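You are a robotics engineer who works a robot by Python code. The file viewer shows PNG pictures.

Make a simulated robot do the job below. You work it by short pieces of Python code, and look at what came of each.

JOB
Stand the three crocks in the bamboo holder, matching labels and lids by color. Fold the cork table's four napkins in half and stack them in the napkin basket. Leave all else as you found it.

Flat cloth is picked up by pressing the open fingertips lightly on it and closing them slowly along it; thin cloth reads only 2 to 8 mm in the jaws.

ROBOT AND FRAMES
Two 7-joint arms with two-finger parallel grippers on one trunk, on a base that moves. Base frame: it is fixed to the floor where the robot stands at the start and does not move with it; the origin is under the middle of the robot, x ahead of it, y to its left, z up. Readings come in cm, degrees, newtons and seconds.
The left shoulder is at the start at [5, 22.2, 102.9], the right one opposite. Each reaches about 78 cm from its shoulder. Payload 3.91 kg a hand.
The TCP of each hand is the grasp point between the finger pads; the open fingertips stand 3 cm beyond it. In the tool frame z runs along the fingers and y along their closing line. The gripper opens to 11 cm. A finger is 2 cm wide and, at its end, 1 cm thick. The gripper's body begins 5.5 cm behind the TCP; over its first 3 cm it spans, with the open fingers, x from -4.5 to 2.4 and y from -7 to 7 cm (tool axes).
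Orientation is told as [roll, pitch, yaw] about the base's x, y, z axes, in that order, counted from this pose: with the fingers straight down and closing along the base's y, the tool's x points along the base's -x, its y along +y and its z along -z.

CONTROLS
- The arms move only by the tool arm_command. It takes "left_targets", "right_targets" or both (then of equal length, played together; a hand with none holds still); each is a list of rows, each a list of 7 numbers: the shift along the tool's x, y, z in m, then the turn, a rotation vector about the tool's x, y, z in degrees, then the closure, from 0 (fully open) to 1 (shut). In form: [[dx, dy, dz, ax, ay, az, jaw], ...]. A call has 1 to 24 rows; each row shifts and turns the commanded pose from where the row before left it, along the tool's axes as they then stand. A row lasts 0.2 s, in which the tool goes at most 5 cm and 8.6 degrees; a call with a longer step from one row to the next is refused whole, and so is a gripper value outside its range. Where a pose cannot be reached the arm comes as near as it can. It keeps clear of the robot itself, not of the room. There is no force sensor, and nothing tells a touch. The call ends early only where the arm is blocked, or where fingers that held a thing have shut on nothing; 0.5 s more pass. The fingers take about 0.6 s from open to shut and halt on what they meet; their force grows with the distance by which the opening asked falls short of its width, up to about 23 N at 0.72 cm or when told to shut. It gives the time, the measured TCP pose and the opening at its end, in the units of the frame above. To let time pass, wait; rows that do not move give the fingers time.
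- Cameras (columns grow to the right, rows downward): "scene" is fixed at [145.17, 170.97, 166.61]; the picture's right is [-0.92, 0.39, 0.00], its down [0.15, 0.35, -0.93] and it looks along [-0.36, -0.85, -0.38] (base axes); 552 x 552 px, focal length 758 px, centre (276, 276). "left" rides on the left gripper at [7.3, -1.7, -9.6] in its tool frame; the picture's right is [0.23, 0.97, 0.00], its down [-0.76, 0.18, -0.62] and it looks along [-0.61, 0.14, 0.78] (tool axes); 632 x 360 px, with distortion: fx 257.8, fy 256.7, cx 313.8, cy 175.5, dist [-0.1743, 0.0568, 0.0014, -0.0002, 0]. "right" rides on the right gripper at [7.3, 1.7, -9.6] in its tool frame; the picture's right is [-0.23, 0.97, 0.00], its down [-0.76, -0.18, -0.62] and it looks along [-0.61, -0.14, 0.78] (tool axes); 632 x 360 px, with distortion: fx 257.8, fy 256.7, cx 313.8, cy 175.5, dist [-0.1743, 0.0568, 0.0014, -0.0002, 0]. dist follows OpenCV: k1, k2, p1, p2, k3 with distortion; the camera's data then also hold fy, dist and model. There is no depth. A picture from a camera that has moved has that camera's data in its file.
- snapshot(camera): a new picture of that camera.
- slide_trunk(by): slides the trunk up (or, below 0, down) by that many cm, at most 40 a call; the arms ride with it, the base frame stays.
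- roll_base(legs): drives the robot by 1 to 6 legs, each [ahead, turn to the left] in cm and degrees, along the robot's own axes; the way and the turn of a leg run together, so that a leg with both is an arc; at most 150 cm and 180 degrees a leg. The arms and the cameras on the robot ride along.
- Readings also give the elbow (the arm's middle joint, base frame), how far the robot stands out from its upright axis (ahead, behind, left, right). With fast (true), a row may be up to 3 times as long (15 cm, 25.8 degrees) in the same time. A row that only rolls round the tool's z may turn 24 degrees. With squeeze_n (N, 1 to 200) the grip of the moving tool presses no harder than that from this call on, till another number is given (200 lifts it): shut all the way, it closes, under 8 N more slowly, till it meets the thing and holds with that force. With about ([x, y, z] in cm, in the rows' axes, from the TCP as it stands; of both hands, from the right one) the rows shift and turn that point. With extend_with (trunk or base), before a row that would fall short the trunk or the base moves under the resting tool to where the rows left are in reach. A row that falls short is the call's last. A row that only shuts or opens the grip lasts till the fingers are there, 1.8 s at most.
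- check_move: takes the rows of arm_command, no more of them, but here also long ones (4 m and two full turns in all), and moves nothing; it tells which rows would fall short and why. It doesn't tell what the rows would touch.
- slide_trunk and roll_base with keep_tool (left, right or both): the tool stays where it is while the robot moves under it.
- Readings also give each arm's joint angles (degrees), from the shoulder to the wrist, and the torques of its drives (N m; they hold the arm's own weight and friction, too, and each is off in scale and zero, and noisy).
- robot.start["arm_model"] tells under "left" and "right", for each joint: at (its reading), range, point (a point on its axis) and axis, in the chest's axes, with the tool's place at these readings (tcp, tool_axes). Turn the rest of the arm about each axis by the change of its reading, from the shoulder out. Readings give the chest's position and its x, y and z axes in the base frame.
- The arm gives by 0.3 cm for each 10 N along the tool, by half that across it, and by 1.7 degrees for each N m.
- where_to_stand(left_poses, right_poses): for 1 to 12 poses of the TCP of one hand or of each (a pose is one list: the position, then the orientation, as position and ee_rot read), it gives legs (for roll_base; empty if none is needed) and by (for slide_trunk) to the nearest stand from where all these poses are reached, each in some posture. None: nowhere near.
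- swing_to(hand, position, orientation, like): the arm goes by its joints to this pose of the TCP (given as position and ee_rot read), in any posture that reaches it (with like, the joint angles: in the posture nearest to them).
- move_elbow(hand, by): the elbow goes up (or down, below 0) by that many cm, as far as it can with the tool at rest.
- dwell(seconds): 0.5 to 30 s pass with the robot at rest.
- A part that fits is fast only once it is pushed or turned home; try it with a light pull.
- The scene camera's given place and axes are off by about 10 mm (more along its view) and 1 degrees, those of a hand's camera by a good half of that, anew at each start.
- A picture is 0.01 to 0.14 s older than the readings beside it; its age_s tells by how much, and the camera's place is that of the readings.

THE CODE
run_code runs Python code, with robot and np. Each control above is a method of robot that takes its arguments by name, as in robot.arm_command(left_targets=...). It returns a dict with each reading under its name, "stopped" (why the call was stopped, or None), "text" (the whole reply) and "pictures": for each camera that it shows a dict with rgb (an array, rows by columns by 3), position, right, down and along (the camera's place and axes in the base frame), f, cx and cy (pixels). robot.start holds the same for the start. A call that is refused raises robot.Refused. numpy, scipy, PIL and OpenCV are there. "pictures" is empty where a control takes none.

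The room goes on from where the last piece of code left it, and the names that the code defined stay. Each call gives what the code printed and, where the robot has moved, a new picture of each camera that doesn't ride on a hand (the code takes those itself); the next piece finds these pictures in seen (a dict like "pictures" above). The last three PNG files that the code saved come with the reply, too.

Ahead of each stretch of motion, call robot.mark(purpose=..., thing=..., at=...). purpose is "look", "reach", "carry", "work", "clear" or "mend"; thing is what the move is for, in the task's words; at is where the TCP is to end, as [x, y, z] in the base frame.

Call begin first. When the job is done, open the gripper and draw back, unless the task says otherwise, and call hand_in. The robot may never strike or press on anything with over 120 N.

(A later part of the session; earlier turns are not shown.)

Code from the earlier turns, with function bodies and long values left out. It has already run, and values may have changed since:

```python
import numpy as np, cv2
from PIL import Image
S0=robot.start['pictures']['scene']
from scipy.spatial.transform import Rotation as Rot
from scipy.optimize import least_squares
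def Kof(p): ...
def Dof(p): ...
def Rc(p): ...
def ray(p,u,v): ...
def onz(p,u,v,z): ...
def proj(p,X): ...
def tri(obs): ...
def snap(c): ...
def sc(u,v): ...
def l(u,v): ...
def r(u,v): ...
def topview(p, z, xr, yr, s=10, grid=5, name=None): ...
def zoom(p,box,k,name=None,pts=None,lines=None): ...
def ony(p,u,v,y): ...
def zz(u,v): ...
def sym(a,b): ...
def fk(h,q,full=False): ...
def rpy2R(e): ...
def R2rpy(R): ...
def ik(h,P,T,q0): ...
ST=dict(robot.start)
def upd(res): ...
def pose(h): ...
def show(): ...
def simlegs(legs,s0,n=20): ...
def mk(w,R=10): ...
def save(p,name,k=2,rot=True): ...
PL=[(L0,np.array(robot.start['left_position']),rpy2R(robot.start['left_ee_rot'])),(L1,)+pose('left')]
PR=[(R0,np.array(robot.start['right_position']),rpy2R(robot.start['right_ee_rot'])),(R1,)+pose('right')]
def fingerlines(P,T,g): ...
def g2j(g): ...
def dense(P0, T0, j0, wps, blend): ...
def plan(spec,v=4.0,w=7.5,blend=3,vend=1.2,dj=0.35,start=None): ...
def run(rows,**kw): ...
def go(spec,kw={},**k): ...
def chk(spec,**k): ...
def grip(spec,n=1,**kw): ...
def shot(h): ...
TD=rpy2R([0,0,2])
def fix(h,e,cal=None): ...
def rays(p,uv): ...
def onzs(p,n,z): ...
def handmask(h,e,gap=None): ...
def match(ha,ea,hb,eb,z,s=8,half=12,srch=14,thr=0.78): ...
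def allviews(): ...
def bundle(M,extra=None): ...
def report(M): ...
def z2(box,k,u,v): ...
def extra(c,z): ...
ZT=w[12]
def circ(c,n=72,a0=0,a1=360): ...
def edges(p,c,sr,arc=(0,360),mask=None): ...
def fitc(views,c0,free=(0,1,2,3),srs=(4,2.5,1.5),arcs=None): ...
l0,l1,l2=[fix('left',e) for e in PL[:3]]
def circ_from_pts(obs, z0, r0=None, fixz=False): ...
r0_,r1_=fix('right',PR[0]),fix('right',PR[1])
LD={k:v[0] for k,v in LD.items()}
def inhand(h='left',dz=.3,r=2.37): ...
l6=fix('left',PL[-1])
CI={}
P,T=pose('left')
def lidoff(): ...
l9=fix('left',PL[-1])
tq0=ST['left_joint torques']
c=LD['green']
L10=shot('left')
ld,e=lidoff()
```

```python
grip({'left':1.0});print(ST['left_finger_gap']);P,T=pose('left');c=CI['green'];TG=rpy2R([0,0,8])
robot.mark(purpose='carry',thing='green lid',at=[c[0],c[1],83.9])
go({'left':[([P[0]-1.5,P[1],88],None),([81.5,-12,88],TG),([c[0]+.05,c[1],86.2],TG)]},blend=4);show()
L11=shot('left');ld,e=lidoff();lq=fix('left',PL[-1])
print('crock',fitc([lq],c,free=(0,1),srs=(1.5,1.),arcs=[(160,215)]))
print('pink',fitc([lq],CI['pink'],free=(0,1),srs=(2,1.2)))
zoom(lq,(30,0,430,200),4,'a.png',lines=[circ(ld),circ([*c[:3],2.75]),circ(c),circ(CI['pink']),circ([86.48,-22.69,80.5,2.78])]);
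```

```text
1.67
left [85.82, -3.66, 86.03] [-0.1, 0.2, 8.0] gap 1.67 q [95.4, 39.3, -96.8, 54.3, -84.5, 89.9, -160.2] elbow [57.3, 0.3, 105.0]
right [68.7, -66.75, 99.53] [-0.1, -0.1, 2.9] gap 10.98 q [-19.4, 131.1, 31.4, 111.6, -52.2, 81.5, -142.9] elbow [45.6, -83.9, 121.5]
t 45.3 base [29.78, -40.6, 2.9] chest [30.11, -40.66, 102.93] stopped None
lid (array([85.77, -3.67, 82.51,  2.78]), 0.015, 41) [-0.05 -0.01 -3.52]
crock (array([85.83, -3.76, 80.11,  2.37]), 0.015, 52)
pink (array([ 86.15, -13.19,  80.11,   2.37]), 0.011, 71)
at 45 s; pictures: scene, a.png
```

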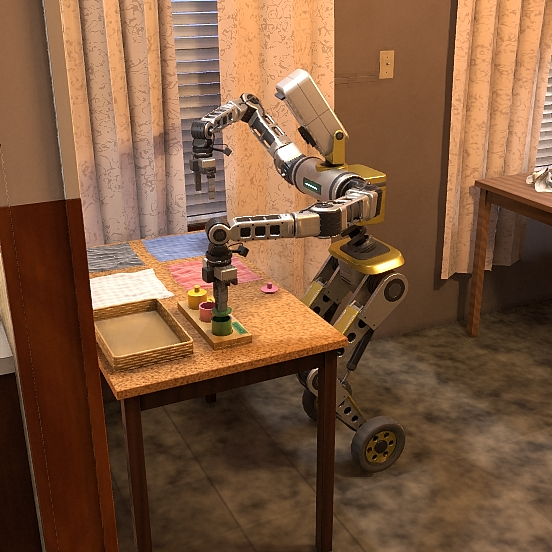

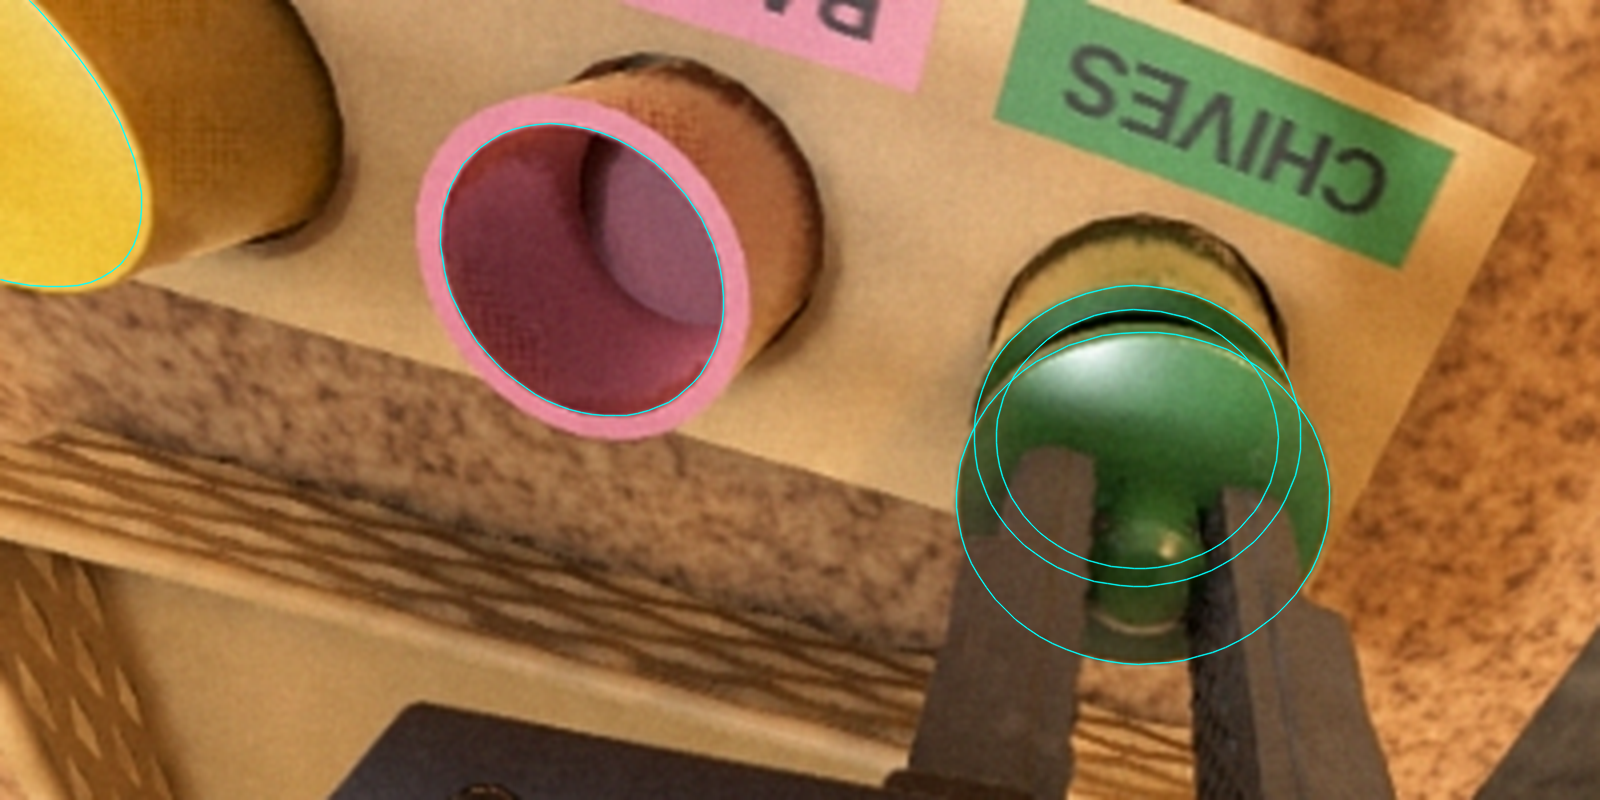

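```python
go({'left':[([85.87,-3.76,85.0],TG),([85.87,-3.76,83.75],TG)]},v=1.2,vend=0.5,blend=.5);print(ST['left_position'],ST['left_joint torques'])
ld,e=lidoff()
if ST['left_position'][2]<84.1:
    robot.mark(purpose='clear',thing='green lid',at=[85.87,-3.76,87.5])
    grip({'left':g2j(3.8)})
    c=LD['pink']
    robot.mark(purpose='reach',thing='pink lid',at=[c[0],c[1],78.2])
    go({'left':[([85.87,-3.76,87.8],TG),([c[0]+2,c[1]+2,84.5],TD),([c[0],c[1],81],TD),([c[0],c[1],78.2],TD)]},blend=2.2);show()
    L12=shot('left');save(L12,'a.png');ld,e=lidoff()
```

```text
[85.87, -3.8, 83.91] [12.65, -0.23, 3.86, -0.71, 0.02, -0.03, -0.08]
lid (array([85.83, -3.81, 80.39,  2.78]), 0.017, 54) [-0.04 -0.01 -3.52]
left [61.17, -28.96, 78.22] [0.0, 0.2, 2.3] gap 3.76 q [90.6, 36.6, -103.0, 126.7, -97.1, 79.6, -89.9] elbow [58.2, -0.8, 102.7]
right [68.68, -66.75, 99.54] [-0.1, -0.1, 2.9] gap 10.98 q [-19.3, 131.1, 31.4, 111.6, -52.2, 81.6, -143.0] elbow [45.6, -83.9, 121.5]
t 49.9 base [29.78, -40.6, 2.9] chest [30.09, -40.66, 102.88] stopped None
lid (array([ 60.99, -28.89,  74.98,   2.78]), 0.014, 48) [-0.18  0.07 -3.24]
at 50 s; pictures: scene, a.png
```

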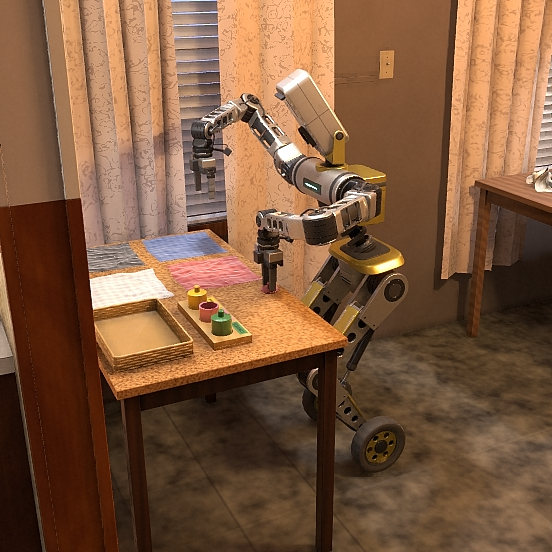

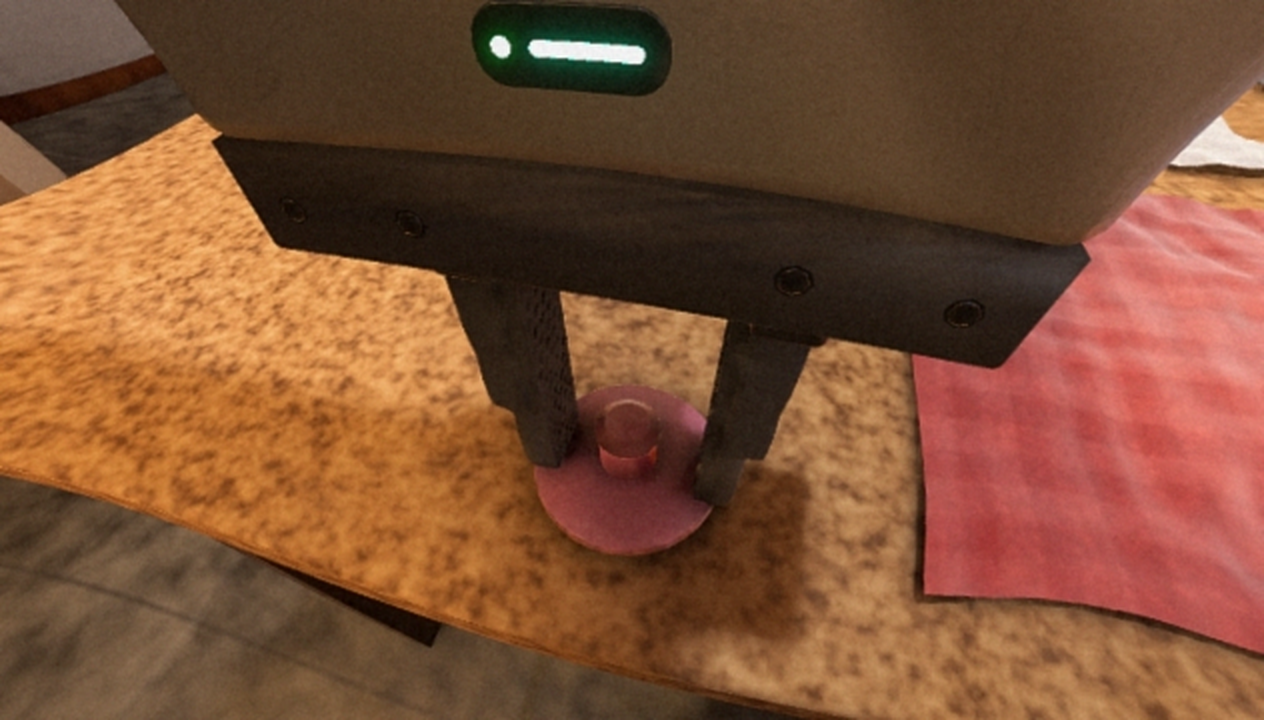

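```python
grip({'left':1.0});print(ST['left_finger_gap']);P,T=pose('left');c=CI['pink']
robot.mark(purpose='carry',thing='pink lid',at=[c[0],c[1],83.9])
go({'left':[([P[0]+2,P[1]+2,83],None),([79,-14.5,87.6],TD),([c[0]+.05,c[1],86.3],TD)]},blend=4);show()
L13=shot('left');ld,e=lidoff();lq=fix('left',PL[-1])
print('crock',fitc([lq],c,free=(0,1),srs=(1.5,1.),arcs=[(160,215)]))
for k in('green','yellow'): print(k,fitc([lq],[*CI[k][:2],80.5,2.78],free=(0,1,2),srs=(2,1.2)))
zoom(lq,(80,20,520,220),3,'a.png',lines=[circ(ld),circ([*c[:3],2.75]),circ(c)]);
```

```text
1.67
left [86.13, -13.08, 86.13] [0.0, 0.0, 1.9] gap 1.67 q [95.7, 32.6, -96.3, 61.1, -84.3, 89.5, -152.8] elbow [59.2, -2.6, 105.2]
right [68.69, -66.75, 99.53] [-0.1, -0.1, 2.9] gap 10.98 q [-19.3, 131.1, 31.5, 111.5, -52.1, 81.6, -143.0] elbow [45.6, -83.9, 121.5]
t 53.8 base [29.78, -40.6, 2.9] chest [30.1, -40.66, 102.85] stopped None
lid (array([ 85.92, -13.12,  82.82,   2.78]), 0.015, 43) [-0.21 -0.04 -3.31]
crock (array([ 86.11, -13.23,  80.11,   2.37]), 0.009, 65)
green (array([85.87, -3.8 , 80.39,  2.78]), 0.021, 68)
yellow (array([ 86.56, -22.7 ,  80.36,   2.78]), 0.013, 71)
at 54 s; pictures: scene, a.png
```

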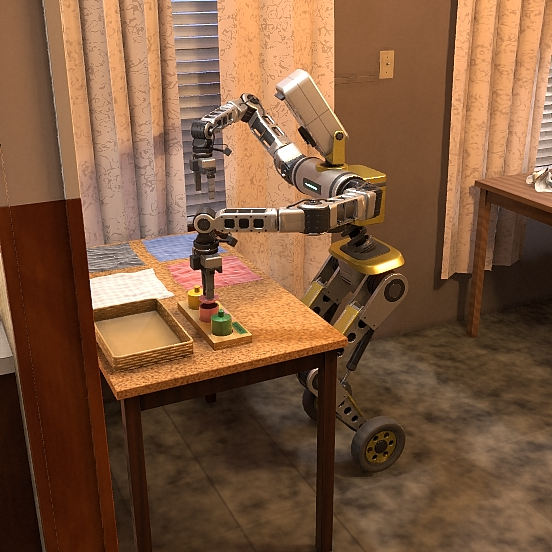

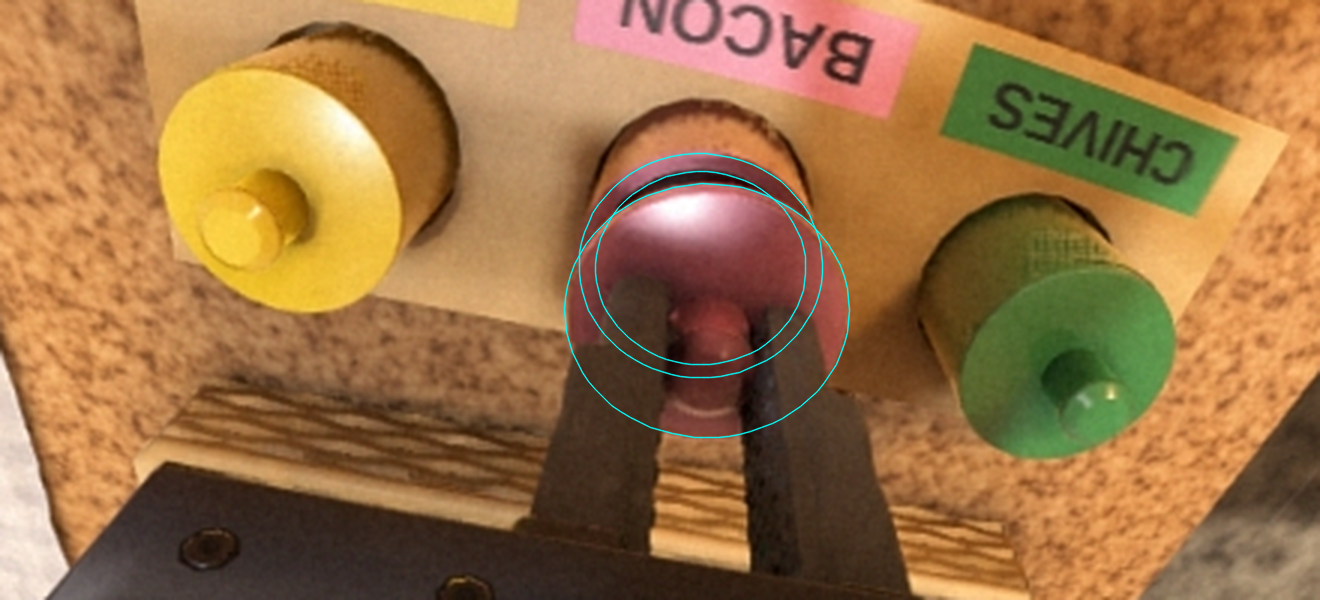

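```python
go({'left':[([86.21,-13.21,85.0],TD),([86.21,-13.21,83.75],TD)]},v=1.2,vend=0.5,blend=.5);print(ST['left_position'],ST['left_joint torques'])
ld,e=lidoff()
if ST['left_position'][2]<84.1:
    robot.mark(purpose='clear',thing='pink lid',at=[86.2,-13.2,88])
    grip({'left':g2j(4.5)})
show()
ZC=ZT+.2
topview(r1_,ZC,(55,125),(-110,25),name='a.png')
topview(fix('left',PL[3]),ZC,(55,125),(-110,25),name='b.png')
topview(l1,ZC,(55,125),(-110,25),name='c.png');
```

```text
[86.19, -13.21, 83.91] [13.28, -0.76, 4.05, -0.58, 0.03, 0.03, -0.08]
lid (array([ 86.15, -13.2 ,  80.44,   2.78]), 0.013, 44) [-0.04  0.01 -3.47]
left [86.18, -13.22, 83.78] [0.1, 0.0, 2.4] gap 4.48 q [93.3, 32.4, -96.8, 61.1, -85.1, 87.0, -152.1] elbow [59.41, -2.6, 104.1]
right [68.68, -66.76, 99.52] [-0.1, -0.1, 2.9] gap 10.98 q [-19.3, 131.1, 31.5, 111.5, -52.1, 81.6, -143.0] elbow [45.6, -83.9, 121.5]
t 55.6 base [29.78, -40.6, 2.9] chest [30.09, -40.67, 102.85] stopped None
at 56 s; pictures: scene, a.png, b.png, c.png
```

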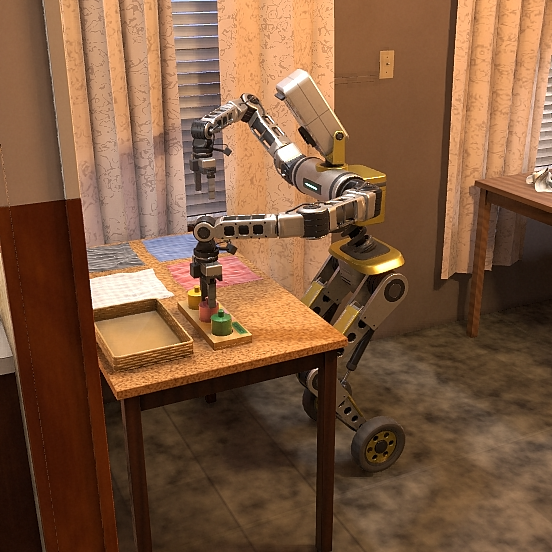

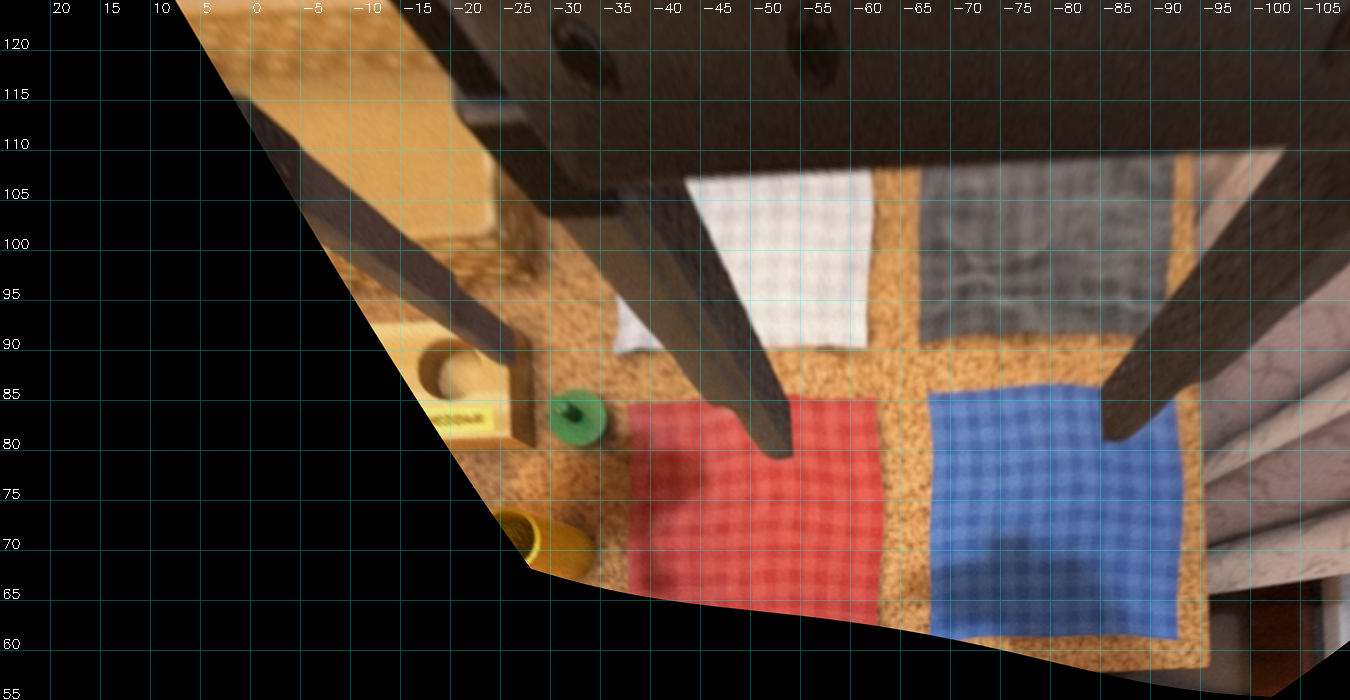

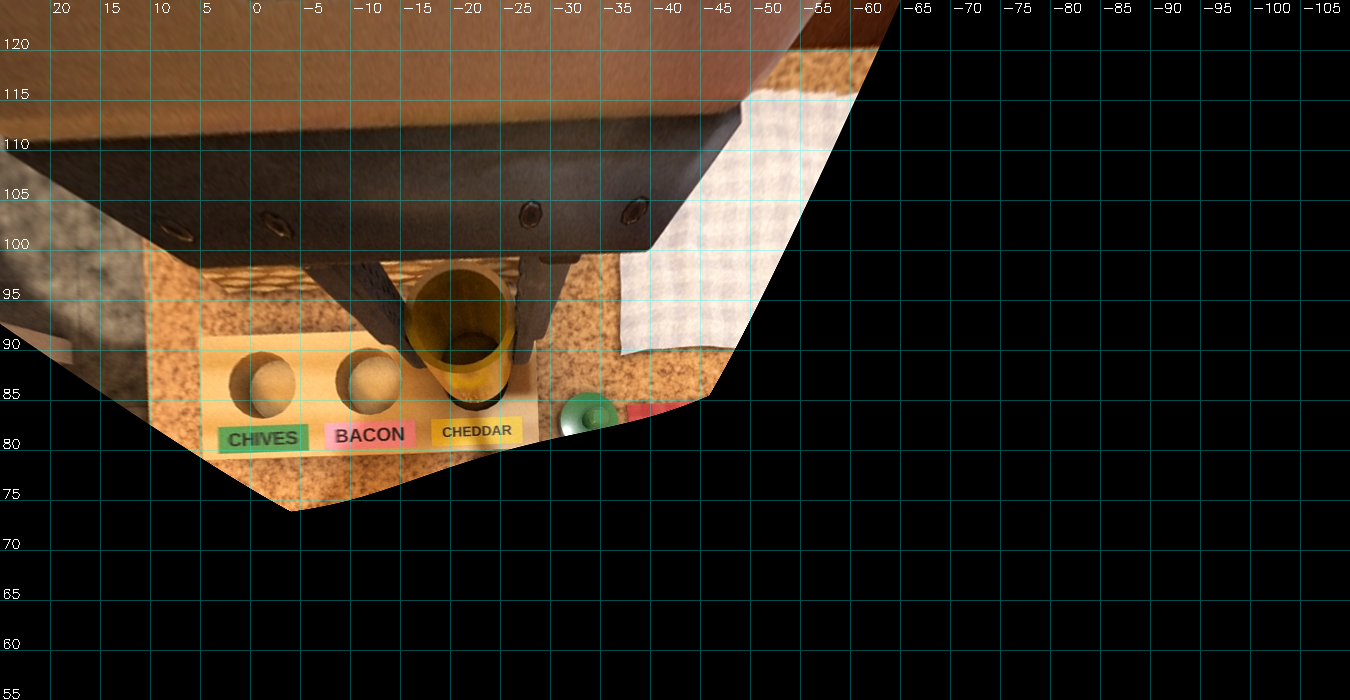

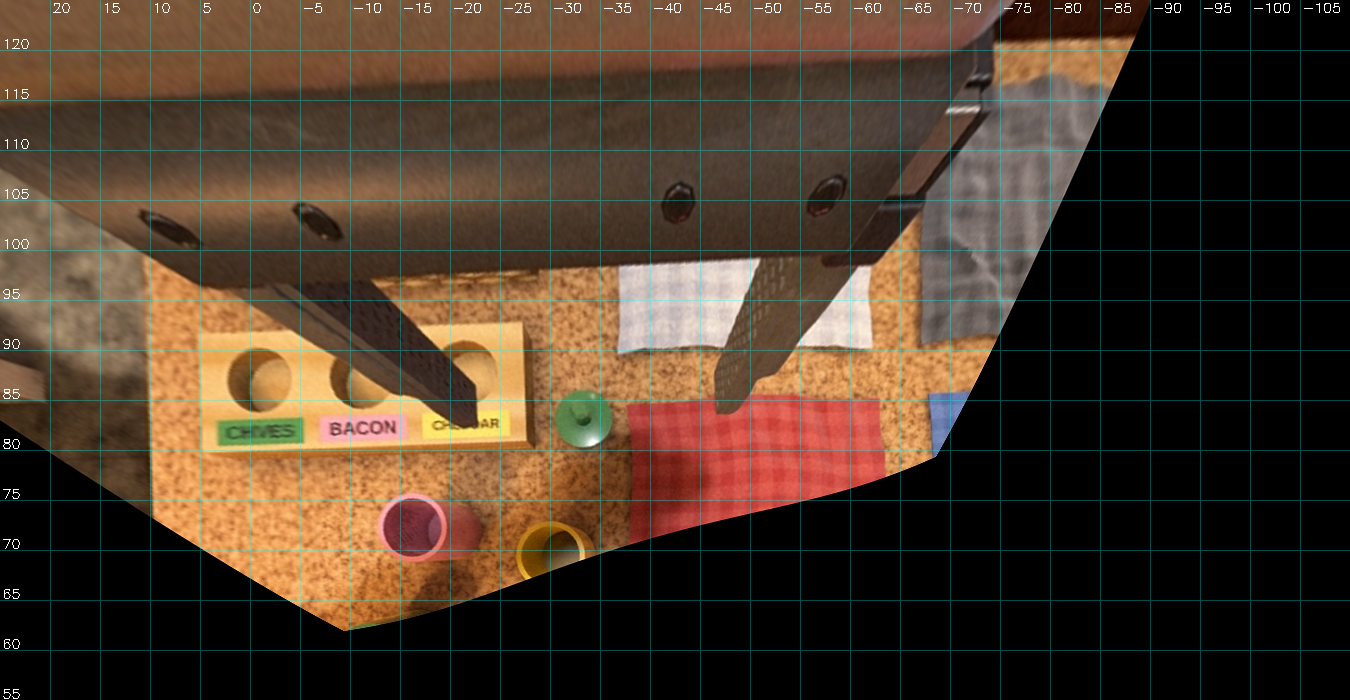

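```python
def s5(u,v): return z2((70,210),5,u,v)
def s8(u,v): return z2((170,260),8,u,v)
tc1=onz(l0,727/2-.25,266/2-.25,ZT);print('corner',tc1, onz(l6,631.75-343/2,359.75-541/2,ZT))
CP=[([69.6,-31.66,79.25],s8(566,131)),([71.88,-20.4,79.24],s8(619,245)),([61.31,-16.89,79.25],s8(922,231)),([60.18,2.2,74.8],s8(1173,542)),([61.17,-28.86,74.8],s8(795,229)),
([85.78,-3.7,76],s8(417,570)),([86.15,-13.2,76],s8(317,465)),([86.47,-22.72,76],s8(225,367)),(tc1,s5(1391,643)),([58.3,-95.9,ZT],s5(697,95)),([61.1,-92.8,ZC],s5(677,109)),([85.7,-67.8,ZC],s5(450,260)),
([89.7,-37,ZC],s5(522,428)),([90.3,-61.9,ZC],s5(414,292)),([90.5,-66.9,ZC],s5(378,274)),([85.1,-62.8,ZC],s5(487,279))]
def scfix(p,c):
    q=dict(p);R=Rc(p);u,_,vt=np.linalg.svd(R);R=u@vt;Rn=R@Rot.from_rotvec(np.radians(c[3:])).as_matrix().T
    q['right'],q['down'],q['along']=Rn;q['position']=np.array(p['position'])+c[:3];return q
f=lambda c:np.r_[np.concatenate([(proj(scfix(S0,c),X)[0]-uv)/.4 for X,uv in CP]),c/np.array([1.,1.5,1,1,1,1])]
s=least_squares(f,np.zeros(6),loss='soft_l1');SC=s.x;print(SC,(s.fun[:-6]*.4).reshape(-1,2).T)
def scene(): return scfix(snap('scene'),SC)
s0=scfix(S0,SC)
print('basket foot near-left',onz(s0,*s5(614,717),ZT),'far-left',onz(s0,*s5(228,803),ZT))
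for z in(78.2,78.7,79.2): print(z,'rim near-left',onz(s0,*s5(612,652),z),'far-left',onz(s0,*s5(222,738),z),'near-right',onz(s0,*s5(433,447),z))
print('tri',tri([(s0,*s5(433,447)),(fix('left',PL[5]),631.75-1058/2,359.75-320/2)]))
print('floor corner near-right',onz(s0,*s5(430,502),ZT+.5),onz(s0,*s5(430,502),ZT+1))
topview(s0,78.7,(85,125),(-40,15),s=20,name='a.png');topview(s0,ZC,(55,125),(-110,25),name='b.png');
```

```text
corner [54.01  9.38 73.73] [56.67 -8.5  73.73]
[ 0.62  1.44 -0.31 -0.34  0.23 -0.17] [[ 0.32  0.05 -0.28 -0.15  0.38  0.05  0.02  0.03  0.04  0.26 -0.09  0.19
  -0.34 -1.31  1.57 -1.58]
 [-0.02 -0.08  0.42  0.18  0.09  0.13 -0.12 -0.33 -0.54 -0.1  -0.18 -0.36
   0.36  0.86 -0.35  0.38]]
basket foot near-left [95.75  1.3  73.73] far-left [116.32   2.55  73.73]
78.2 rim near-left [96.08  2.6  78.2 ] far-left [116.6    4.08  78.2 ] near-right [ 97.66 -26.87  78.2 ]
78.7 rim near-left [96.36  3.57 78.7 ] far-left [116.76   5.03  78.7 ] near-right [ 97.94 -25.74  78.7 ]
79.2 rim near-left [96.65  4.53 79.2 ] far-left [116.93   5.99  79.2 ] near-right [ 98.21 -24.61  79.2 ]
tri (array([ 97.39, -28.79,  77.81]), [0.44, 0.44])
floor corner near-right [ 97.77 -28.03  74.23] [ 98.03 -26.94  74.73]
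at 56 s; pictures: a.png, b.png
```

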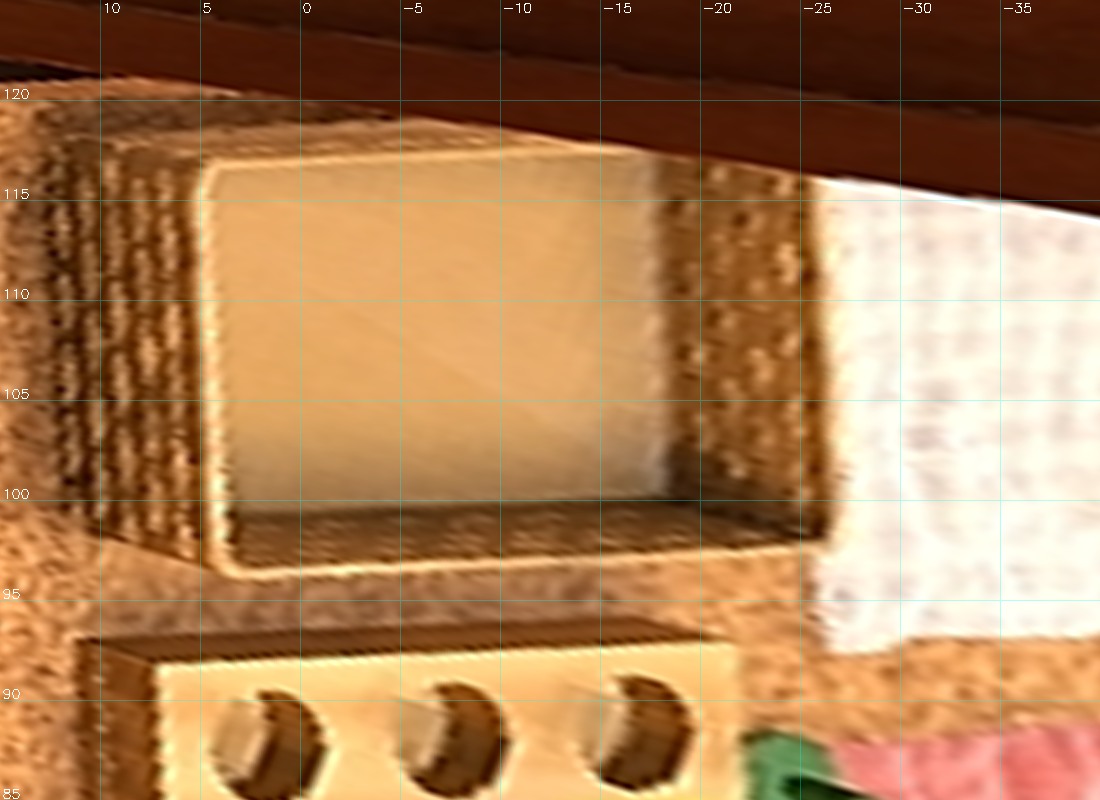

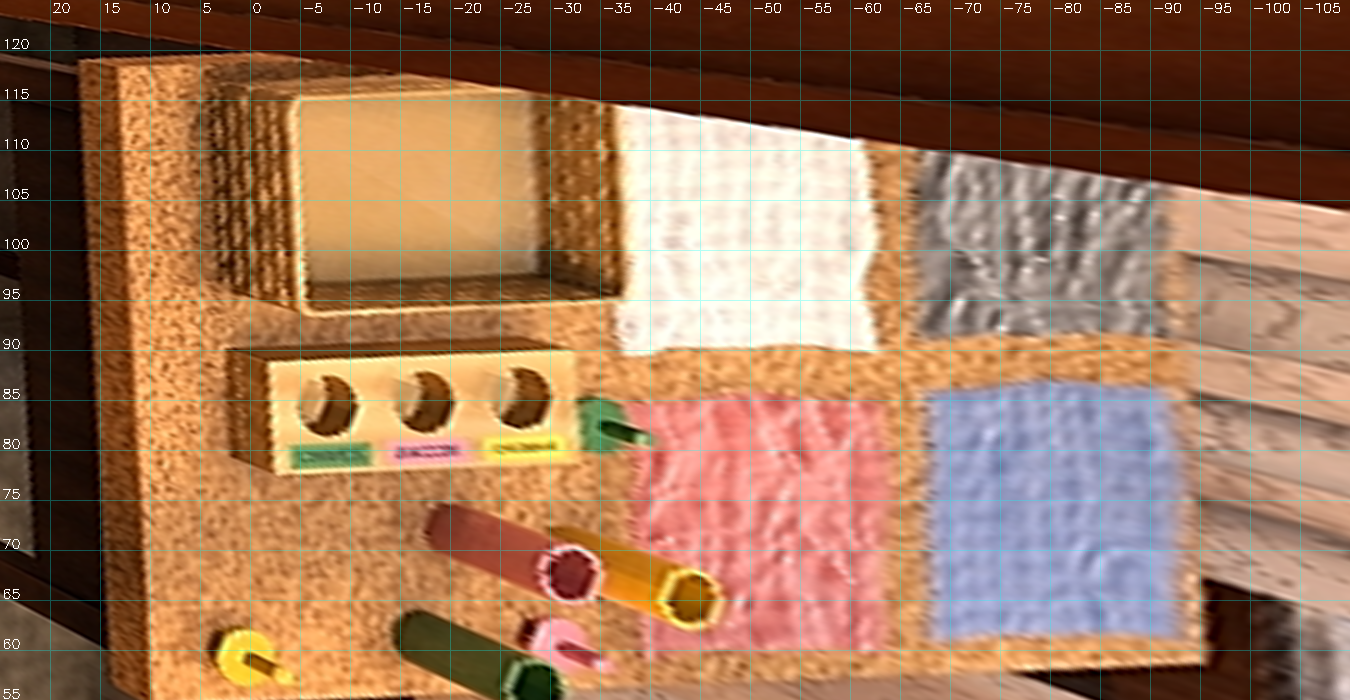

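```python
def Rz(a): return Rot.from_euler('z',a,degrees=True).as_matrix()
def Ry(a): return Rot.from_euler('y',a,degrees=True).as_matrix()
def Rx(a): return Rot.from_euler('x',a,degrees=True).as_matrix()
LEAN=7
def hands(cx,cy,ztip,yaw,fwd=0,sep=20,lean=None):
    # tips on a line along y through (cx,cy); returns TCP poses
    out={};lean=lean or {'left':LEAN,'right':LEAN}
    for h,s in(('left',1),('right',-1)):
        T=Rz(yaw)@Ry(-fwd)@Rx(-s*lean[h])@rpy2R([0,0,90*s])
        tip=np.array([cx,cy,ztip])+Rz(yaw)@np.array([0,s*sep/2,0]);out[h]=(tip-3*T[:,2],T)
    return out
H=hands(72.5,-50.5,73.7,0,20)
for h in H: print(h,H[h][0],H[h][1][:,2],H[h][1][:,0])
def reach_ok(H,x0,y0,th,dz=0):
    m=1e9
    for h,s in(('left',1),('right',-1)):
        P,T=H[h];W=Rz(-th)@(P-19*T[:,2]-[x0,y0,102.9+dz])-[5,22.2*s,0];d=np.linalg.norm(W)
        if d>58.5: return -(d-57.5)
        be=np.degrees(np.arccos(np.clip((29.83**2+d*d-28.87**2)/(2*29.83*d),-1,1)));ga=np.degrees(np.arcsin(-s*W[1]/d))
        m=min(m,57.5-d,(24-(ga-be))/2,d-24)
    return m
def edge_x(y): return 54.0+0.041*(9.4-y)
def body_clear(x0,y0,th):
    m=1e9
    for px,py,off in[(4.5,16,2),(4.5,-16,2),(1.5,15,0),(1.5,-15,0),(-4,20,0),(-4,-20,0),(-15,21,0),(-15,-21,0)]:
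        w=Rz(th)[:2,:2]@[px,py]+[x0,y0];m=min(m,edge_x(w[1])+off-w[0])
    for px in(24,15,7,-3):
        for py in(17,-17) if px>10 else (21,-21):
            w=Rz(th)[:2,:2]@[px,py]+[x0,y0]
            for lg in((57.4,5.7),(61.5,-90.3)): m=min(m,np.linalg.norm(w-lg)-3)
    return m
tasks={'basket':[hands(112.5,-13.2,85,2.2,42),hands(107,-13.3,80,2.2,30),hands(102.3,-13.5,75.6,2.2,20)],'white':[hands(102.8,-49.5,73.7,0)],'gray':[hands(103.8,-79.5,73.7,1)],'blue':[hands(73.7,-80.5,73.7,0)]}
for nm,Hs in tasks.items():
    print(nm)
    for y0 in range(-28,-68,-4):
        best=[]
        for th in range(-35,36,3):
            for x0 in np.arange(28,53,1.):
                bc=body_clear(x0,y0,th)
                if bc<4: continue
                best.append((min(reach_ok(Hh,x0,y0,th) for Hh in Hs),x0,th))
        b=max(best);okk=[t for m_,x,t in best if m_>0]
        print('  y0',y0,'best',np.round(b,1),'headings',(min(okk),max(okk)) if okk else None)
```

```text
left [ 71.48 -40.13  76.5 ] [ 0.34 -0.12 -0.93] [-0.04 -0.99  0.11]
right [ 71.48 -60.87  76.5 ] [ 0.34  0.12 -0.93] [-0.04  0.99  0.11]
basket
  y0 -28 best [ 8.1 47.   7. ] headings (-8, 19)
  y0 -32 best [ 7.3 47.  10. ] headings (-5, 19)
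  y0 -36 best [ 5. 47. 10.] headings (-2, 19)
  y0 -40 best [ 3. 46. 13.] headings (1, 19)
  y0 -44 best [ 1. 46. 16.] headings (10, 16)
  y0 -48 best [-1.2 46.  16. ] headings None
  y0 -52 best [-3. 46. 16.] headings None
  y0 -56 best [ -3.  35. -32.] headings None
  y0 -60 best [ -2.8  39.  -35. ] headings None
  y0 -64 best [-3. 49.  4.] headings None
white
  y0 -28 best [-0.3 46.  -8. ] headings None
  y0 -32 best [ 1.6 46.  -8. ] headings (-8, -2)
  y0 -36 best [ 3.2 47.  -5. ] headings (-8, 4)
  y0 -40 best [ 4.5 48.  -2. ] headings (-8, 7)
  y0 -44 best [ 5.8 48.  -2. ] headings (-11, 10)
  y0 -48 best [ 6.5 49.   1. ] headings (-11, 10)
  y0 -52 best [ 7.1 49.   1. ] headings (-8, 13)
  y0 -56 best [ 6.5 49.   4. ] headings (-8, 13)
  y0 -60 best [ 5.8 49.   4. ] headings (-5, 13)
  y0 -64 best [ 4.3 48.   7. ] headings (-2, 13)
gray
  y0 -28 best [-14.4  40.  -35. ] headings None
  y0 -32 best [-11.4  40.  -35. ] headings None
  y0 -36 best [ -8.6  40.  -35. ] headings None
  y0 -40 best [ -5.9  40.  -35. ] headings None
  y0 -44 best [ -3.3  40.  -35. ] headings None
  y0 -48 best [ -1.2  41.  -32. ] headings None
  y0 -52 best [ -1.1  37.  -35. ] headings None
  y0 -56 best [-1.2 47.  -8. ] headings None
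  y0 -60 best [ 0.9 47.  -8. ] headings (-8, -2)
  y0 -64 best [ 2.5 48.  -5. ] headings (-8, 1)
blue
  y0 -28 best [ -1.2  38.  -35. ] headings None
  y0 -32 best [ -0.2  40.  -32. ] headings None
  y0 -36 best [  4.3  41.  -29. ] headings (-35, -23)
  y0 -40 best [  7.2  40.  -26. ] headings (-35, -17)
  y0 -44 best [ 10.8  42.  -26. ] headings (-35, -11)
  y0 -48 best [ 13.3  42.  -26. ] headings (-35, -2)
  y0 -52 best [ 15.6  42.  -23. ] headings (-35, 4)
  y0 -56 best [ 16.6  38.  -17. ] headings (-35, 13)
  y0 -60 best [ 16.3  35.  -14. ] headings (-35, 19)
  y0 -64 best [ 16.3  33.  -11. ] headings (-35, 25)
at 56 s; pictures: none, as the robot has not moved
```

```python
ims=[topview(p,ZC,(56,90),(-67,-33),s=14,grid=2) for p in (r0_,r1_,l1,l2,fix('left',PL[-2]),fix('left',PL[10]))]
Image.fromarray(np.vstack([np.hstack(ims[:3]),np.hstack(ims[3:])])).save('a.png')
s1=scene();P,T=pose('right')
zoom(s1,(180,115,250,205),12,'b.png',lines=[[P+T@np.array(v) for v in[(0,0,3),(0,0,-19)]],[P+T@np.array(v) for v in[(7.3,1.7,-9.6),(7.3,1.7,-14),(10,1.7,-14),(10,1.7,-9.6),(7.3,1.7,-9.6)]]])
H=hands(72.6,-50.4,80,0,sep=20)
P,T=pose('left')
sp={'left':[(P+[0,0,5.5],T),(H['left'][0]+[3,7,4],Rz(-30)@H['left'][1]),H['left']],'right':[(pose('right')[0]+[1,1,-2],rpy2R([0,0,-20])),(H['right'][0]+[0,-2,4],Rz(30)@H['right'][1]),H['right']]}
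chk(sp)
for sep,ln in((20,0),(20,4),(19,7),(18,7),(16,7)):
    H=hands(72.6,-50.4,80,0,sep=sep,lean={'left':ln,'right':ln});sp['left'][-1]=H['left'];sp['right'][-1]=H['right'];print(sep,ln);chk(sp)
```

```text
17 rows every row is in reach
20 0
17 rows every row is in reach
20 4
17 rows every row is in reach
19 7
17 rows every row is in reach
18 7
17 rows every row is in reach
16 7
17 rows every row is in reach
at 56 s; pictures: scene, a.png, b.png
```

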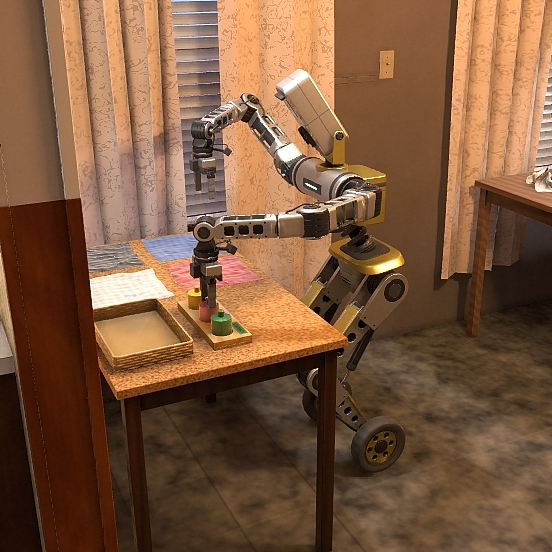

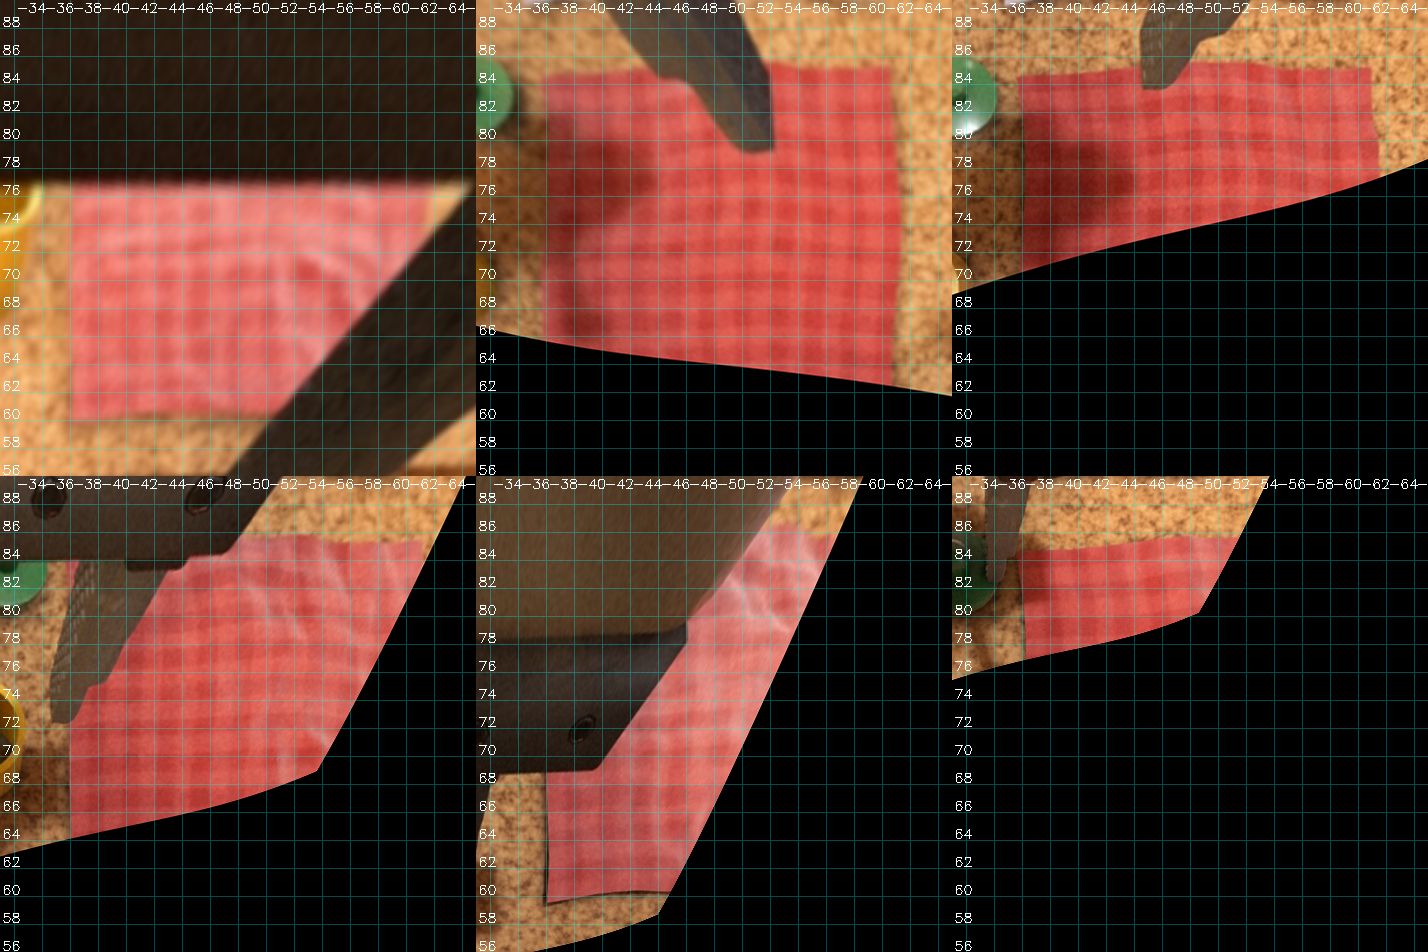

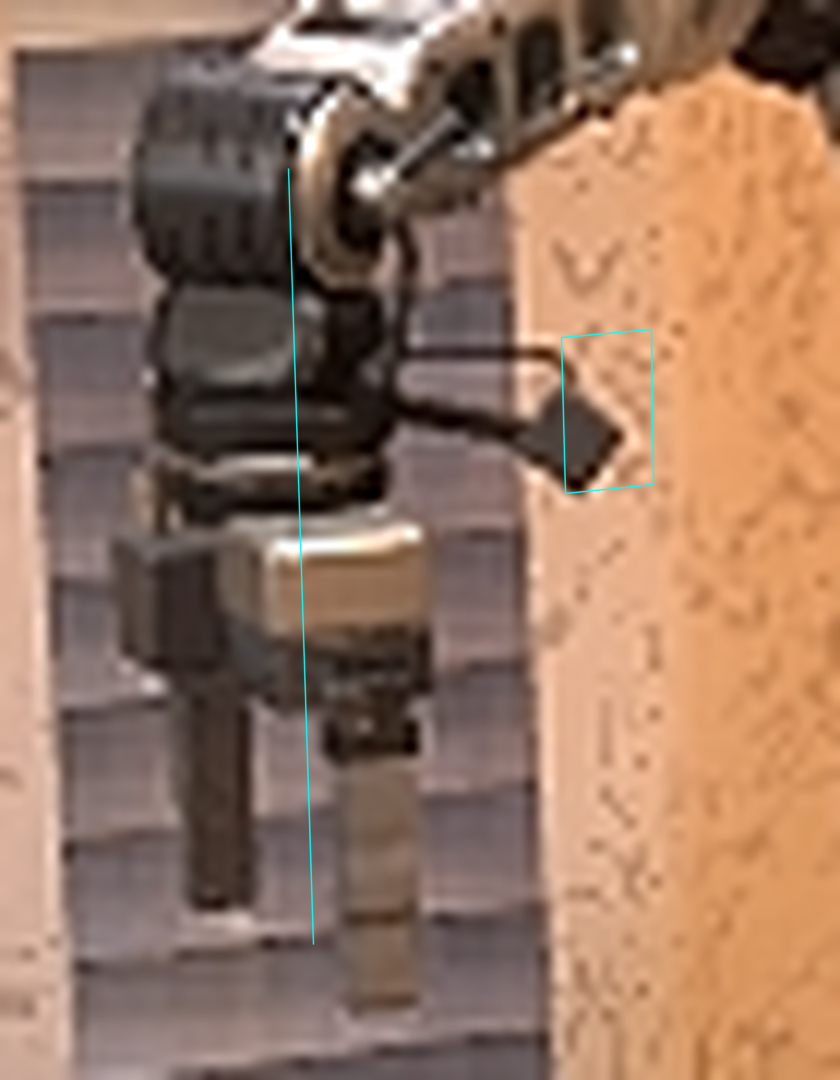

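```python
LEAN=6;SEP=19
NP=dict(red=(72.55,-50.6,0.5))
cx,cy,yw=NP['red'];G0=g2j(5.0)
H=hands(cx,cy,76.5,yw,sep=SEP)
P,T=pose('left')
sp={'left':[(P+[0,0,5.5],T),(H['left'][0]+[2,6,8],Rz(-28)@H['left'][1],G0),H['left']+(G0,)],'right':[(pose('right')[0]+[1,0.5,-2],rpy2R([0,0,-12])),(H['right'][0]+[0,-3,8],Rz(28)@H['right'][1],G0),H['right']+(G0,)]}
chk(sp)
robot.mark(purpose='reach',thing='red napkin',at=list(H['left'][0]))
go(sp);show()
La=shot('left');Ra=shot('right');save(La,'a.png');save(Ra,'b.png')
ims=[topview(p,ZC,(56,90),(-67,-33),s=18,grid=2) for p in (fix('left',PL[-1]),fix('right',PR[-1]))]
Image.fromarray(np.hstack(ims)).save('c.png')
```

```text
16 rows every row is in reach
left [72.41, -40.76, 79.53] [0.0, 6.1, 90.5] gap 5.09 q [93.8, 12.8, -103.0, 91.4, -84.9, 71.9, -15.1] elbow [63.1, -12.1, 104.4]
right [72.61, -60.42, 79.49] [-0.2, 5.9, -89.5] gap 5.02 q [-53.2, 141.3, 31.1, 110.3, -64.8, 47.0, -41.5] elbow [57.2, -79.4, 115.8]
t 59.3 base [29.78, -40.6, 2.9] chest [30.09, -40.67, 102.9] stopped None
at 59 s; pictures: scene, a.png, b.png, c.png
```

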